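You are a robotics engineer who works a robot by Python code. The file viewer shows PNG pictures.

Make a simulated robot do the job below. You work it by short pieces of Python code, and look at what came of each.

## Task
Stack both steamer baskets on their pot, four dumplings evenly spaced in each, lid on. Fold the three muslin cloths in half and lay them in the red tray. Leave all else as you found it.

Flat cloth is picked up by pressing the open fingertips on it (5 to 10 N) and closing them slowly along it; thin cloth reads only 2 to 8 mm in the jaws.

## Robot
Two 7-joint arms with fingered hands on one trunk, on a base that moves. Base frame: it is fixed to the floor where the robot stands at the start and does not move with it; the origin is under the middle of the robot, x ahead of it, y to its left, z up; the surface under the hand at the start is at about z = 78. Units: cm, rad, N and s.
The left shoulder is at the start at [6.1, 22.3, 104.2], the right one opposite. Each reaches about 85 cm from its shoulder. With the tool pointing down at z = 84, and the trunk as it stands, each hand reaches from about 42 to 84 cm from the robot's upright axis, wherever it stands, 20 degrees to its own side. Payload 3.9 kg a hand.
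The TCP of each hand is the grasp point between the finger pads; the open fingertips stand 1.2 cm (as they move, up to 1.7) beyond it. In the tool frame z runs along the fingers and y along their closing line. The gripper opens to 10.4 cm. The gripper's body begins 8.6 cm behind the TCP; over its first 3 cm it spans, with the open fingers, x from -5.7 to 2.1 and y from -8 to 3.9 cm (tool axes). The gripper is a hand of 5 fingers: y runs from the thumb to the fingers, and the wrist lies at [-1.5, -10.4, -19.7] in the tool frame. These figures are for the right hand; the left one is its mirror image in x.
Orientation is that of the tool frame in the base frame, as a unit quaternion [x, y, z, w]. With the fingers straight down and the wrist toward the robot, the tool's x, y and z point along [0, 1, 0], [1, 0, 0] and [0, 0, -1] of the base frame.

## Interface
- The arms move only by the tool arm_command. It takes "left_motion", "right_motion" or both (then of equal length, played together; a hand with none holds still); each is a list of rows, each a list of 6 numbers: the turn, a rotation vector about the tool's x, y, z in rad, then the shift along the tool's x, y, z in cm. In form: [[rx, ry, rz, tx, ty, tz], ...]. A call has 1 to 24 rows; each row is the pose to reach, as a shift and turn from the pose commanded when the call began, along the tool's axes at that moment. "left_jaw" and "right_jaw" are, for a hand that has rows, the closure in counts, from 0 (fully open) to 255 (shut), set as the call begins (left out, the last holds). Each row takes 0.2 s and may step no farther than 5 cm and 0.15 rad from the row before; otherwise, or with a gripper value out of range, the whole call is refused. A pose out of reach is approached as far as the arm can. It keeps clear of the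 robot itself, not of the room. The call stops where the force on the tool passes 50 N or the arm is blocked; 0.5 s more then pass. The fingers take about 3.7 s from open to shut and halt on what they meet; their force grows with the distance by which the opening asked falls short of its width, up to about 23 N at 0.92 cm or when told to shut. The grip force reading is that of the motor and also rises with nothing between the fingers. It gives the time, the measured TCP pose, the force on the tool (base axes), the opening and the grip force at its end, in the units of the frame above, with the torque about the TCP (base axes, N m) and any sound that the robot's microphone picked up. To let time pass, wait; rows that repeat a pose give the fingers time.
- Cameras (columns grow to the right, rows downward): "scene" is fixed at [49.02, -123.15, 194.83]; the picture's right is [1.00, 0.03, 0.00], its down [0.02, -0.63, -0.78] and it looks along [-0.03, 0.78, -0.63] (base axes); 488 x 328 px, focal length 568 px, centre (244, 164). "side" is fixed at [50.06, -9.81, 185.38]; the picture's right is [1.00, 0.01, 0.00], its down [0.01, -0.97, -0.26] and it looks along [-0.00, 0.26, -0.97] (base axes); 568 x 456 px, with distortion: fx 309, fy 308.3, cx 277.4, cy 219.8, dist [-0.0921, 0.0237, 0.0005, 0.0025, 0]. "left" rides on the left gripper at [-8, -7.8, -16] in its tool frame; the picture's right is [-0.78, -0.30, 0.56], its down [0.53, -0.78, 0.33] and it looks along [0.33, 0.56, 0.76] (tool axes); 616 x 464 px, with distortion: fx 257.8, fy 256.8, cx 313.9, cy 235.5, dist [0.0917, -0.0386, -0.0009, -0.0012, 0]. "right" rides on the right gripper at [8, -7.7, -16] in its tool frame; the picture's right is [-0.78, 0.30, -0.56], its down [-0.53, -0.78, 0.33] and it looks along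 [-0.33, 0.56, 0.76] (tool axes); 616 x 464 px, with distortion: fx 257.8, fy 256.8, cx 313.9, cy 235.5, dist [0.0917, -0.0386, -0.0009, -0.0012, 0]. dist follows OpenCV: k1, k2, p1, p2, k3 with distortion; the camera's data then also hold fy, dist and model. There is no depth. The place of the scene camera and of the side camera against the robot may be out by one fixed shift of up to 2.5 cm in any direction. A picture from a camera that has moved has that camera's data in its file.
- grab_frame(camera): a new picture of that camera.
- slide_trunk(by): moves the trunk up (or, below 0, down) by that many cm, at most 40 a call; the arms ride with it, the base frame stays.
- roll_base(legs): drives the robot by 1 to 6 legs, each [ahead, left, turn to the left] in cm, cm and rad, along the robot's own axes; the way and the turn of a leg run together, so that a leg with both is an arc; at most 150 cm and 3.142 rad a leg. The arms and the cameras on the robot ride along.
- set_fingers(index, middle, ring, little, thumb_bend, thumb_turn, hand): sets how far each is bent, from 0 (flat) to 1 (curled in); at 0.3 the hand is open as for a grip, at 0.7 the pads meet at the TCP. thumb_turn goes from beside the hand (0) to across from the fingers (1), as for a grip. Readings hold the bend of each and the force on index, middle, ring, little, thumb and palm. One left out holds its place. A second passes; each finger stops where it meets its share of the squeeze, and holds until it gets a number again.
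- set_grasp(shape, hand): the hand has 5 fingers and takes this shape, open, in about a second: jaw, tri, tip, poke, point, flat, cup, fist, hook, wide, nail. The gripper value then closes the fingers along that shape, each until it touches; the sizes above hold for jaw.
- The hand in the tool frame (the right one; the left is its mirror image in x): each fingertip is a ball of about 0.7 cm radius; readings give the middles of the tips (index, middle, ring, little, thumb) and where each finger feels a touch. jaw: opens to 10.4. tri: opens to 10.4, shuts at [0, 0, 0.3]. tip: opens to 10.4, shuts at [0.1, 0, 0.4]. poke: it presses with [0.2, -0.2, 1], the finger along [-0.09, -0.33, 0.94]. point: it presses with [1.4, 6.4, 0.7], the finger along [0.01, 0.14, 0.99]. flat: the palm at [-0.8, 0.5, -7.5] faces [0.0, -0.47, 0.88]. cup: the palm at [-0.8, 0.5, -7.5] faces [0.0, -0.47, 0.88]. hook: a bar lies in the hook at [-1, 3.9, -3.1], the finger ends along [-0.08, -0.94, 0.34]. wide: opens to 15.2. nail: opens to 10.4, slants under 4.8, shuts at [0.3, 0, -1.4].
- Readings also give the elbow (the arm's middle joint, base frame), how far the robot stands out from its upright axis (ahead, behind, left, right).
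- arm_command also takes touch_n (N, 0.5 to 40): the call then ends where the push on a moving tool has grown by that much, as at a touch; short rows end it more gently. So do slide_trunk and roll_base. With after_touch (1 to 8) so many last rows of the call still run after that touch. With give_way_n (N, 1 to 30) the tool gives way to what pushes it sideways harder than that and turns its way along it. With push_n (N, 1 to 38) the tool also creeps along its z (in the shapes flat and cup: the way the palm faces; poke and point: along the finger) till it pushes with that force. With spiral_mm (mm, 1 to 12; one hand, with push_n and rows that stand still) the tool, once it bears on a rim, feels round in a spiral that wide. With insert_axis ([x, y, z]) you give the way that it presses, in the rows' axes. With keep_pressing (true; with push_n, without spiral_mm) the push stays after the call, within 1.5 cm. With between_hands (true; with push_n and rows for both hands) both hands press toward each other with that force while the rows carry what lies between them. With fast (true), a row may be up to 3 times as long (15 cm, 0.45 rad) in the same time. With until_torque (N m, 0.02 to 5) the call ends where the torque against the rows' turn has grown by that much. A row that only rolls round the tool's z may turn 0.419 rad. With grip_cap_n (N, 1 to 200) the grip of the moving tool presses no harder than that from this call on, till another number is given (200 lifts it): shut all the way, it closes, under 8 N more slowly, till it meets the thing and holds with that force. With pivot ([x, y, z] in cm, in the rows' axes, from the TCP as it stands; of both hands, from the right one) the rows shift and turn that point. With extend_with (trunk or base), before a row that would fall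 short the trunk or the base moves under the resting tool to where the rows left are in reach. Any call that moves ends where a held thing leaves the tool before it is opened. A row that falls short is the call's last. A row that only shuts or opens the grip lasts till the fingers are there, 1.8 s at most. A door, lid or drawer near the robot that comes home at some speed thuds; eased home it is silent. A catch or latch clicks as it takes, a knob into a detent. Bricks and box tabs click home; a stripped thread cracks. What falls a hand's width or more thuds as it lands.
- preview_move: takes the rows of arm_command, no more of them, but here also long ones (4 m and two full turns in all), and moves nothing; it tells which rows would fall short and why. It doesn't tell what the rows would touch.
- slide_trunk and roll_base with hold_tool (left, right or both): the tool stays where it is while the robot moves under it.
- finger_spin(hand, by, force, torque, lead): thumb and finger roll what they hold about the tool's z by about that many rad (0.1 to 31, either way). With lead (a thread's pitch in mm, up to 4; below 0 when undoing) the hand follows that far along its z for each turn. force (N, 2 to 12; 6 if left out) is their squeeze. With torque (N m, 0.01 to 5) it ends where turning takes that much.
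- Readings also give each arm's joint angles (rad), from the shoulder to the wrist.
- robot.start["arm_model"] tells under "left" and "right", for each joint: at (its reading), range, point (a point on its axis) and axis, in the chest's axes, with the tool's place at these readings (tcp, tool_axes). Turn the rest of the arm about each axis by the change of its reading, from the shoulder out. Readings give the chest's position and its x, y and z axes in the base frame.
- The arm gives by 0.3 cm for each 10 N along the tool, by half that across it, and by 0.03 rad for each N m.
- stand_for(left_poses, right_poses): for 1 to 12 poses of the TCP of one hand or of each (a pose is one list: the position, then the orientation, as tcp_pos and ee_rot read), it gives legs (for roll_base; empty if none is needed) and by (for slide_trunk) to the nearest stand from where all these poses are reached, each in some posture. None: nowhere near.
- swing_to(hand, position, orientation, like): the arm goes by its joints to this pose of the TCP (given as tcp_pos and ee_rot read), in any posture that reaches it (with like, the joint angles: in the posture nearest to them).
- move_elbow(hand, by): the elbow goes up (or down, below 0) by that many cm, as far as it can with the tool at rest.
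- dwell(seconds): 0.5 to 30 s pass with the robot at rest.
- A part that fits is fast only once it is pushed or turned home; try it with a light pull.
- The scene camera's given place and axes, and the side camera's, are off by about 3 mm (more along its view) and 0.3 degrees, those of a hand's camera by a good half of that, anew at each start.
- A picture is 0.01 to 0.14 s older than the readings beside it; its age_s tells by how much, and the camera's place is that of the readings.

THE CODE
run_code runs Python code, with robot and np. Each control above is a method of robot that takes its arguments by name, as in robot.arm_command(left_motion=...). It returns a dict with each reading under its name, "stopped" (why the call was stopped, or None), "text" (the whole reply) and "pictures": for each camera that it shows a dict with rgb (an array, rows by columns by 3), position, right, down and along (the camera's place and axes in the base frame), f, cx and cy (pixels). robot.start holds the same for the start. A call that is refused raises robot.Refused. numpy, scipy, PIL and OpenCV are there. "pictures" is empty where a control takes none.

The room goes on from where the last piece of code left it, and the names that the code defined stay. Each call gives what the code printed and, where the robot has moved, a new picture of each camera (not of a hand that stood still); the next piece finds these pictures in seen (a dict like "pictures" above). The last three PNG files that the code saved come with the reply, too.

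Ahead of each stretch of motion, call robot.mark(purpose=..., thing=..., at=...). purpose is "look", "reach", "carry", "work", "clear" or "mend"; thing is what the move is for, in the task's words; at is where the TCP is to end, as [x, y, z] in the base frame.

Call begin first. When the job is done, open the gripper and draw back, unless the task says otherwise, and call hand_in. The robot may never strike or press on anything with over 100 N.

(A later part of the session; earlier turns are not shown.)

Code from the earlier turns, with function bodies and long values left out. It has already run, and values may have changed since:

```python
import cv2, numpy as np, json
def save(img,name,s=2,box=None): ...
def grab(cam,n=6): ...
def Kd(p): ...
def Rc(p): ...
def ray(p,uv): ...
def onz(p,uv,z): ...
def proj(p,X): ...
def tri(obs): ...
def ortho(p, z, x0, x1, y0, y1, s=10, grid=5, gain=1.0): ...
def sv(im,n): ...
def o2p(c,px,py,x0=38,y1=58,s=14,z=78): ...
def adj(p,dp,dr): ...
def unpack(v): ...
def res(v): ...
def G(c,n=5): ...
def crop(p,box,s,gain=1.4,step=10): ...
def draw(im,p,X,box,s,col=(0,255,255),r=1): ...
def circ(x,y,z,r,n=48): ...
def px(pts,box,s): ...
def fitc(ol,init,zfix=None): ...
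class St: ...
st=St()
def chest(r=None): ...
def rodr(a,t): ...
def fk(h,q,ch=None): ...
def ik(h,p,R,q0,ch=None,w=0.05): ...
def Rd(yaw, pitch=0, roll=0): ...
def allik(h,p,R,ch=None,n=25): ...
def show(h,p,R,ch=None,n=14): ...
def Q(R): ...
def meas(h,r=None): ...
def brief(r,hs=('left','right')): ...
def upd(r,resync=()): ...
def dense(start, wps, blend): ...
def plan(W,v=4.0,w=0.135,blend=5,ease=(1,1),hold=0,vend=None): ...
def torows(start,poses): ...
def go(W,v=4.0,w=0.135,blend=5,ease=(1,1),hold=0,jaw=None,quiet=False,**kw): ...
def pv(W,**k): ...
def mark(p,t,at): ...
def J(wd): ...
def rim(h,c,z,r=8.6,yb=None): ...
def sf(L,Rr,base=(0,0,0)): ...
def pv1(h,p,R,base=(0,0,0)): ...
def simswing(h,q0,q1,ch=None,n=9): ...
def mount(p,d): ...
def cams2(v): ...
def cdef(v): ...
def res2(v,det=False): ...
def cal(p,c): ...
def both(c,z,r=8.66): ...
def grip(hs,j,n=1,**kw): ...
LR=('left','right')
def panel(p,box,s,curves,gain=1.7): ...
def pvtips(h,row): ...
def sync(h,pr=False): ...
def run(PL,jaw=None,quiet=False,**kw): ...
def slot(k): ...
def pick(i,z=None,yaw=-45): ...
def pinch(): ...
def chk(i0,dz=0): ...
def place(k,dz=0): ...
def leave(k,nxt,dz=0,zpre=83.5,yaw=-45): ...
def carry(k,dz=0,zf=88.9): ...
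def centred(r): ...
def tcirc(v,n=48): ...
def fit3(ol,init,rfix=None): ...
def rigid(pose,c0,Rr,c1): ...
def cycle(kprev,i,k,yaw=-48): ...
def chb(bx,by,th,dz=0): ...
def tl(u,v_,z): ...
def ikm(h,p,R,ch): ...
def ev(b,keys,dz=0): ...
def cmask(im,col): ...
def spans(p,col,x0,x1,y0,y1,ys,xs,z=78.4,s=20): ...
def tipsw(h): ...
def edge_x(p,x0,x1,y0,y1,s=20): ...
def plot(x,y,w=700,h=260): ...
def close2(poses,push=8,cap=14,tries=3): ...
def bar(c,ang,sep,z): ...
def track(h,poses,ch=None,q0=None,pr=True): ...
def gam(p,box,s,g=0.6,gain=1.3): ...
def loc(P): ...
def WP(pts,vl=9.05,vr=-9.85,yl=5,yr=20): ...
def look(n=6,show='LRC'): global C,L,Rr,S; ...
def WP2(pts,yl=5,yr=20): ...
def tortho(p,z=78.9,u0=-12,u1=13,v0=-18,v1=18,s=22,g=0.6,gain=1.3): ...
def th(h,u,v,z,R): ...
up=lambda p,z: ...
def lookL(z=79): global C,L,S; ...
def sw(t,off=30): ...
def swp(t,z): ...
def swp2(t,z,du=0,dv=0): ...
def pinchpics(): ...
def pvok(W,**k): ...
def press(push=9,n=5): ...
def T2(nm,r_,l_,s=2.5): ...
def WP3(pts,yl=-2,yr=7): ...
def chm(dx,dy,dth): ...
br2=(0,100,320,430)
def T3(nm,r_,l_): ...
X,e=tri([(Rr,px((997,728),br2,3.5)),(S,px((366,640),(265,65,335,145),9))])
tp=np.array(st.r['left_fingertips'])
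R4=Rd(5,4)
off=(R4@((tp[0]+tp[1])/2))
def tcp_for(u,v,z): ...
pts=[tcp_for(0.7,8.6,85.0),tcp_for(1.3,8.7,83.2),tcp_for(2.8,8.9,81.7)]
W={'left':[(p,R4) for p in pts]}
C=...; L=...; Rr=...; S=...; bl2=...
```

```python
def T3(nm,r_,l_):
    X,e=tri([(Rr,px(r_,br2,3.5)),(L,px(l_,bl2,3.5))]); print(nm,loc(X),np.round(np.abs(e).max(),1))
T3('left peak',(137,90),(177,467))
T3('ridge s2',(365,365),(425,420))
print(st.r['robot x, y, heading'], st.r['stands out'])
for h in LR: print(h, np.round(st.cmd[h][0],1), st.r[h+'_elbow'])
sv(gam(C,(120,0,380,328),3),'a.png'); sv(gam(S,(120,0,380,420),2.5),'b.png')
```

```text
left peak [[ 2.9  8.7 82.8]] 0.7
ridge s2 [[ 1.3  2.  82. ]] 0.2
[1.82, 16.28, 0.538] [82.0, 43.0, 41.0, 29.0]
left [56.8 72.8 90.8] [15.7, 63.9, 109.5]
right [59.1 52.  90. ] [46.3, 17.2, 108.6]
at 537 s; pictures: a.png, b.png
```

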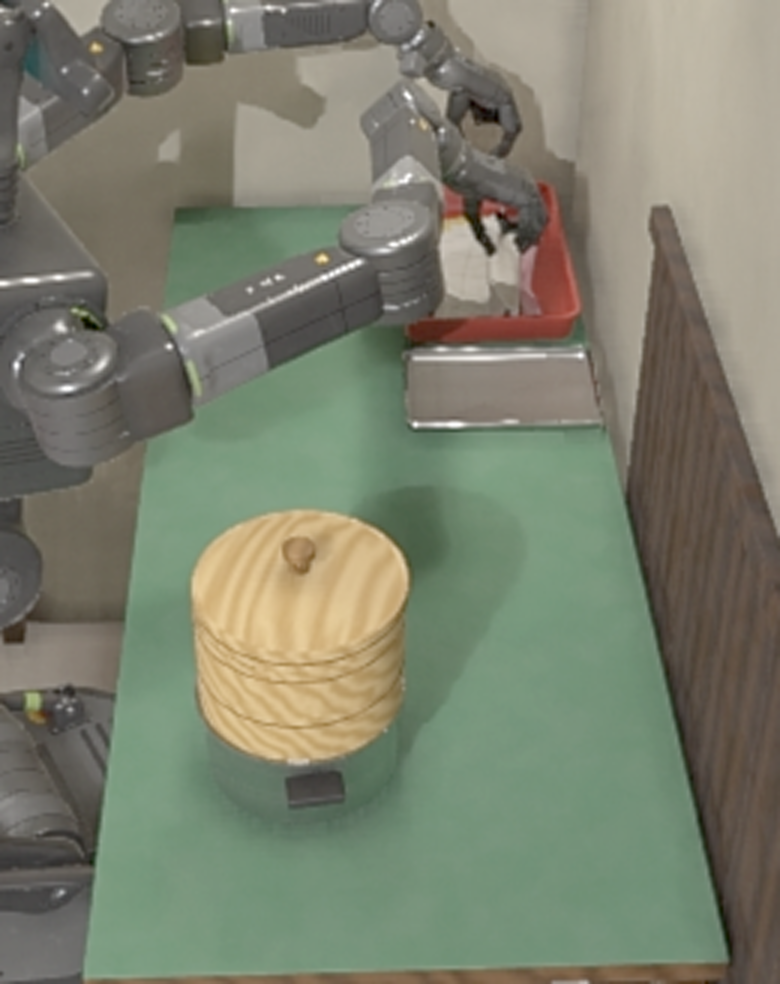

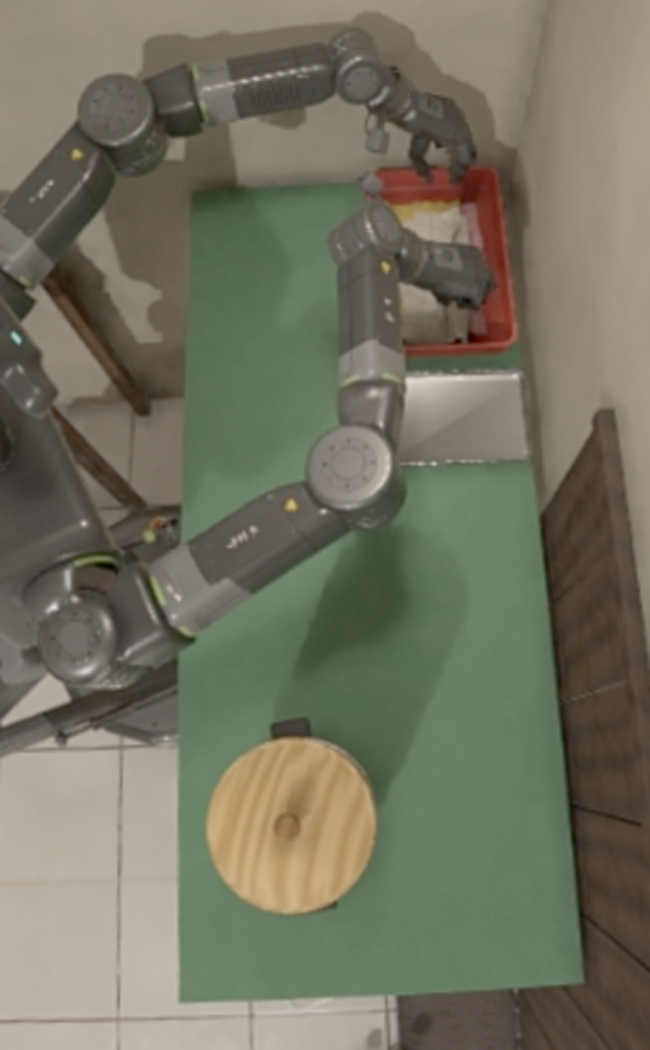

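```python
W={'left':[(np.array([53.,70.5,97]),Rd(8,5)),(np.array([44.,61,102]),Rd(18,8))],
   'right':[(np.array([56.,49.5,97]),Rd(16,8)),(np.array([48.,38,102]),Rd(28,8))]}
for h in LR: track(h,W[h])
pvok(W)
```

```text
left [53.  70.5 97. ] err 0.00 q [ 2.13  0.57 -1.92  1.08  1.86 -0.87  0.08] pts [[10.8, 66.1, 114.1], [40.8, 70.3, 115.7]]
left [ 44.  61. 102.] err 0.00 q [ 2.41  0.77 -1.95  1.76  1.49 -1.    0.83] pts [[2.2, 67.3, 118.6], [31.1, 58.4, 120.1]]
right [56.  49.5 97. ] err 0.00 q [ 2.01  0.13 -1.59  1.34  1.03 -1.56  1.45] pts [[47.3, 14.5, 112.3], [43.8, 44.4, 115.1]]
right [ 48.  38. 102.] err 0.00 q [ 2.13  0.47 -1.45  1.95  1.2  -1.67  1.48] pts [[49.7, 3.4, 115.1], [37.1, 30.5, 120.1]]
every row is in reach
at 537 s; pictures: scene, side
```

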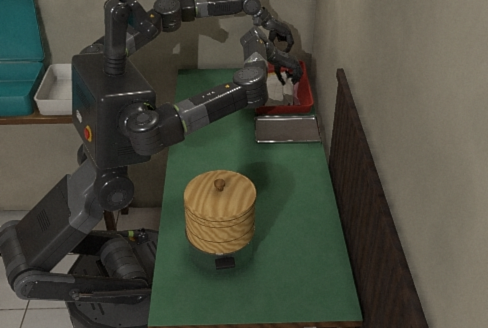

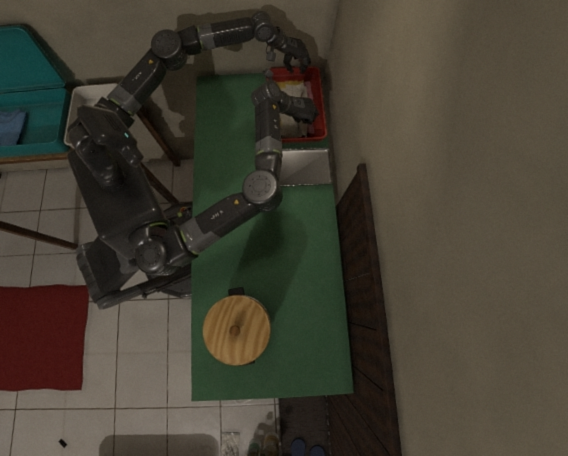

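```python
mark('clear','muslin cloths in the red tray',[44,61,102])
go(W,v=2.5,blend=5,jaw=0,hold=2)
L=G('left',10); Rr=G('right',10); S=G('side',16); C=G('scene',16)
sv(np.hstack([gam(S,(260,55,340,195),6),gam(C,(245,35,325,175),6)]),'a.png')
sv(np.hstack([tortho(L,79.5,-12,13,-18,18,s=18),tortho(Rr,79.5,-12,13,-18,18,s=18)]),'b.png')
sv(np.hstack([gam(S,(190,275,290,375),6),gam(C,(170,165,270,265),6)]),'c.png')
```

```text
t 539.5 stopped None []
  left [43.99, 60.93, 102.01] F [-0.1, 0.8, -0.1] T [-0.12, -0.02, -0.08] w 10.1 g 0.0 ff [0.0, 0.1, 0.0, 0.1, 0.1, 0.0] 
    q [2.501, 0.735, -2.08, 1.752, 1.545, -0.923, 0.836] el [1.7, 66.1, 120.8]
  right [48.0, 37.95, 102.05] F [0.1, 0.5, 0.7] T [-0.09, 0.09, -0.03] w 10.23 g 0.1 ff [0.1, 0.0, 0.0, 0.0, 0.0, 0.0] 
    q [2.114, 0.475, -1.44, 1.948, 1.189, -1.679, 1.471] el [49.4, 3.2, 115.0]
at 540 s; pictures: scene, right, left, side, a.png, b.png, c.png
```

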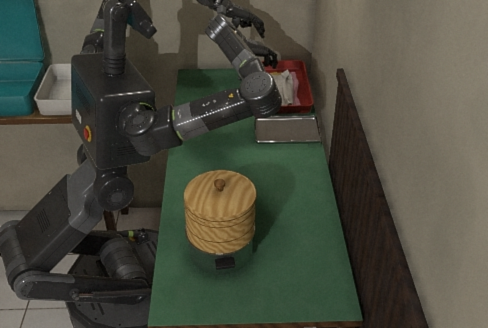

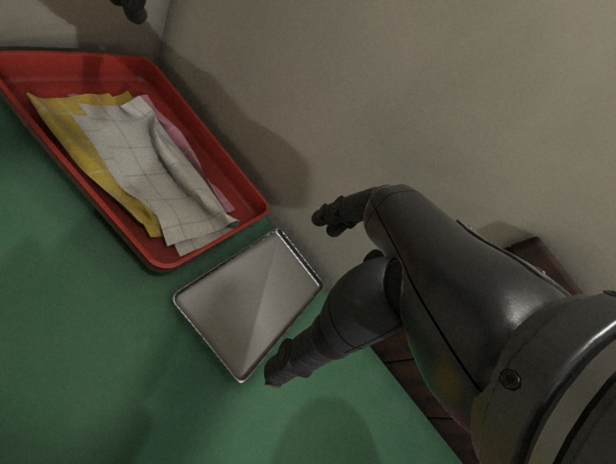

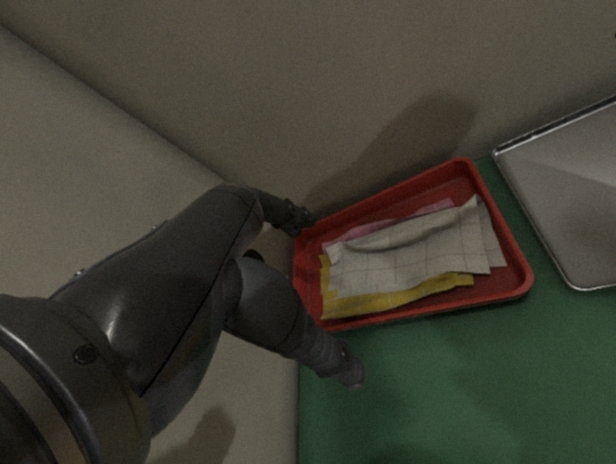

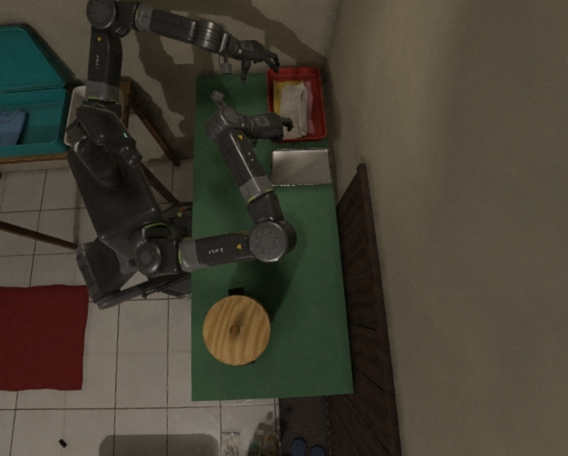

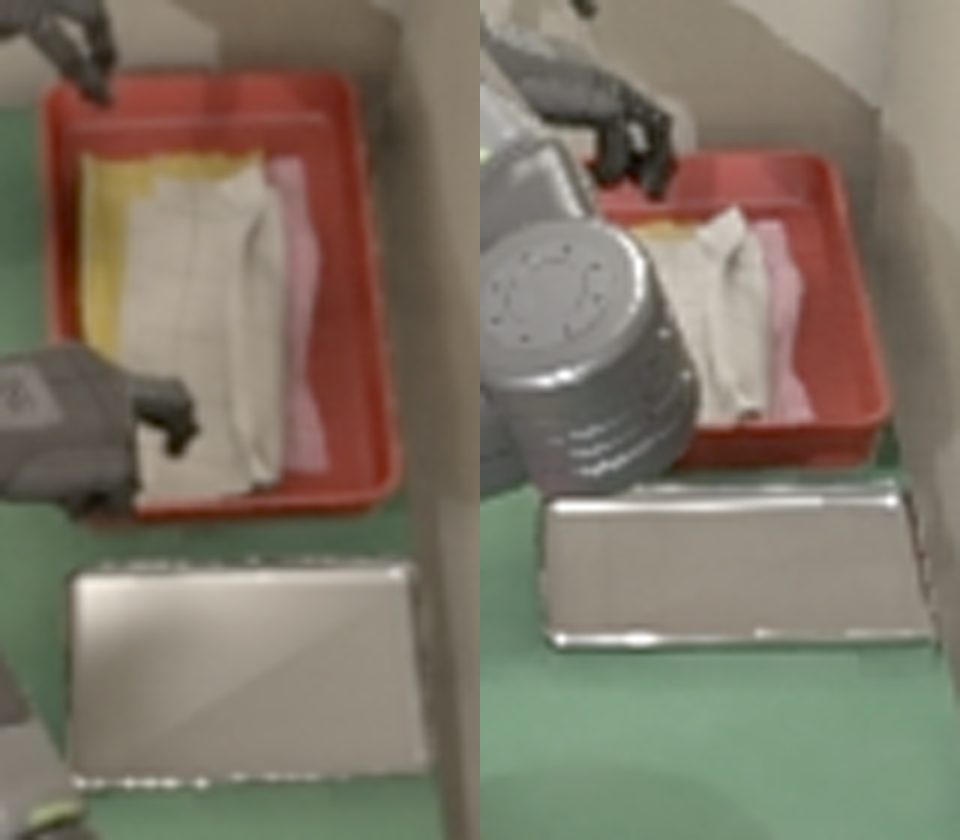

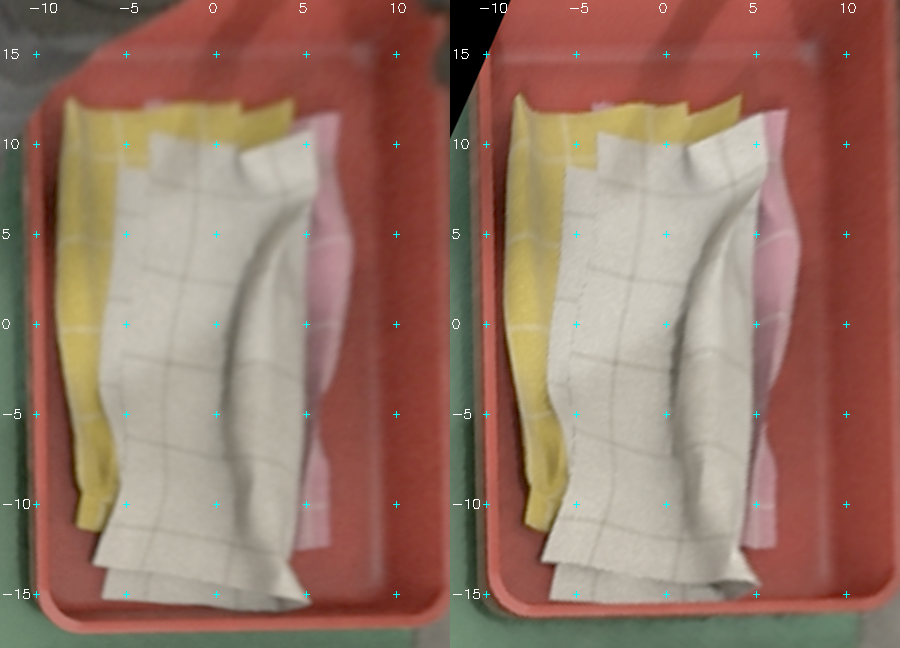

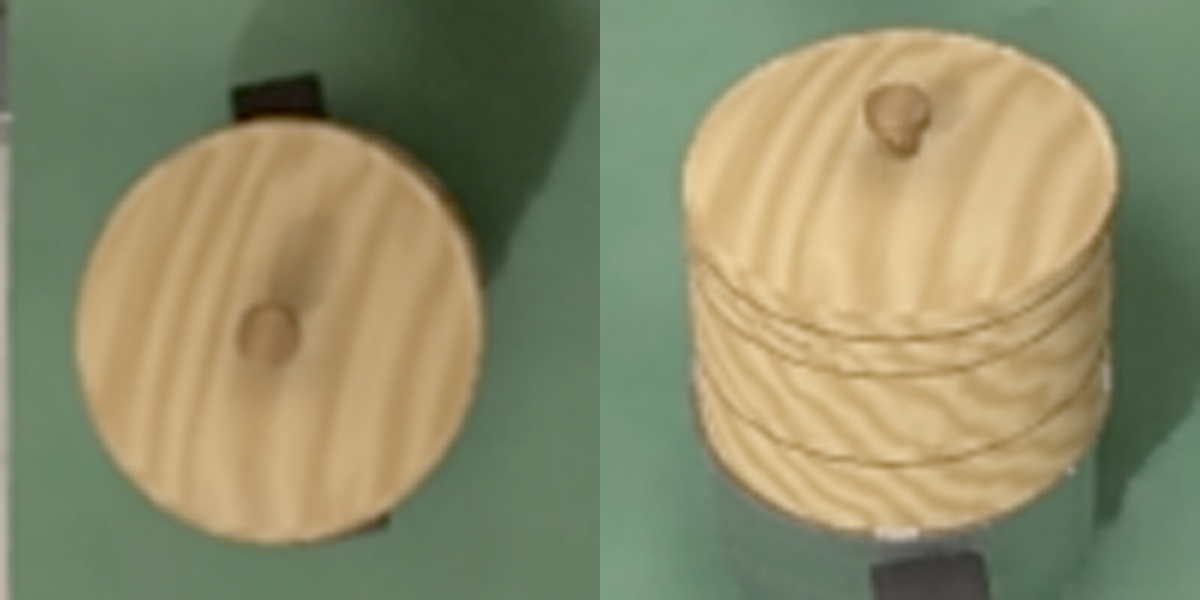

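```python
P0=robot.start['pictures']
sv(np.hstack([gam(P0['side'],(0,0,420,456),1.7),gam(S,(0,0,420,456),1.7)]),'a.png')
sv(np.hstack([gam(P0['scene'],(0,0,400,328),1.8),gam(C,(0,0,400,328),1.8)]),'b.png')
```

```text
at 540 s; pictures: a.png, b.png
```

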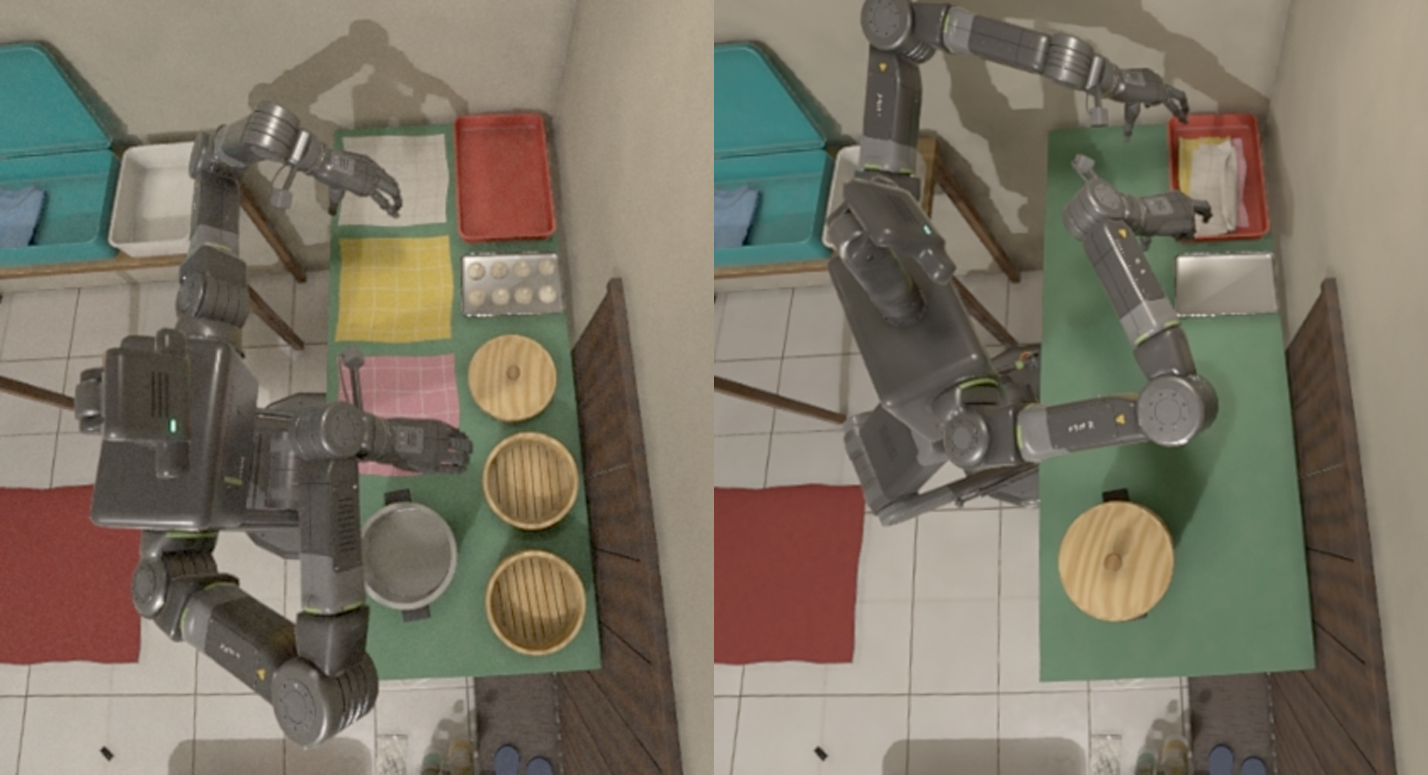

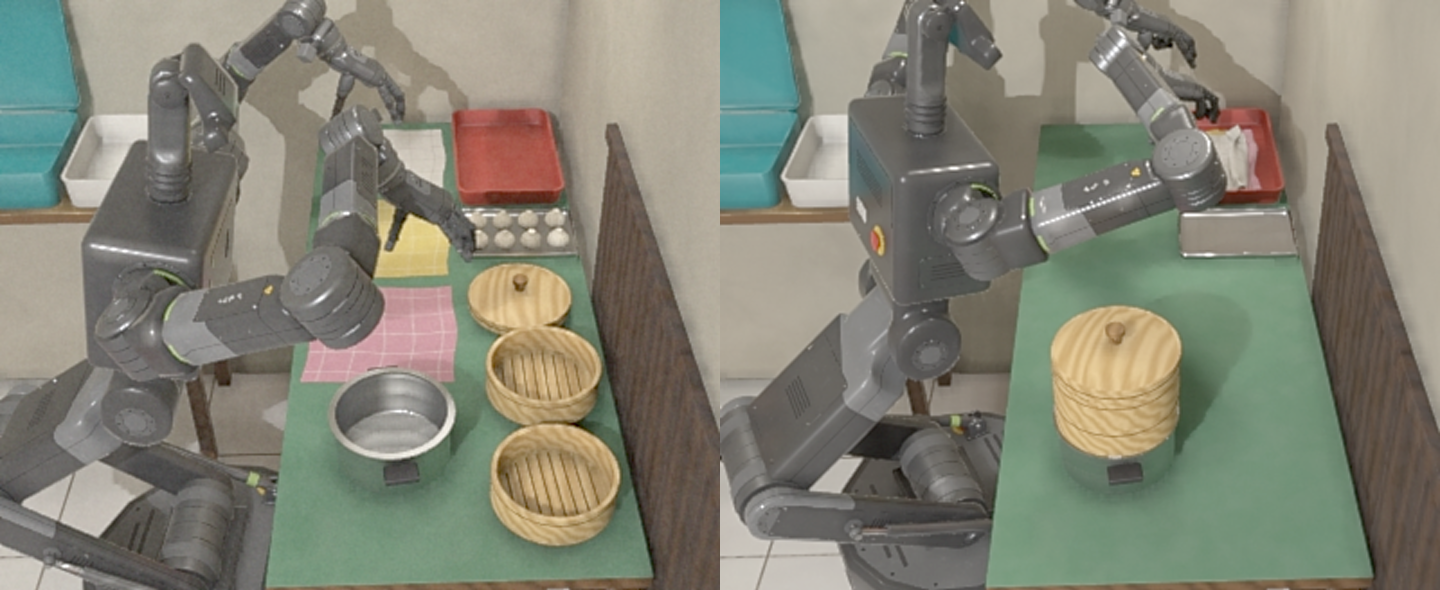

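Request:
hand_in()

```text
Handed in.
```

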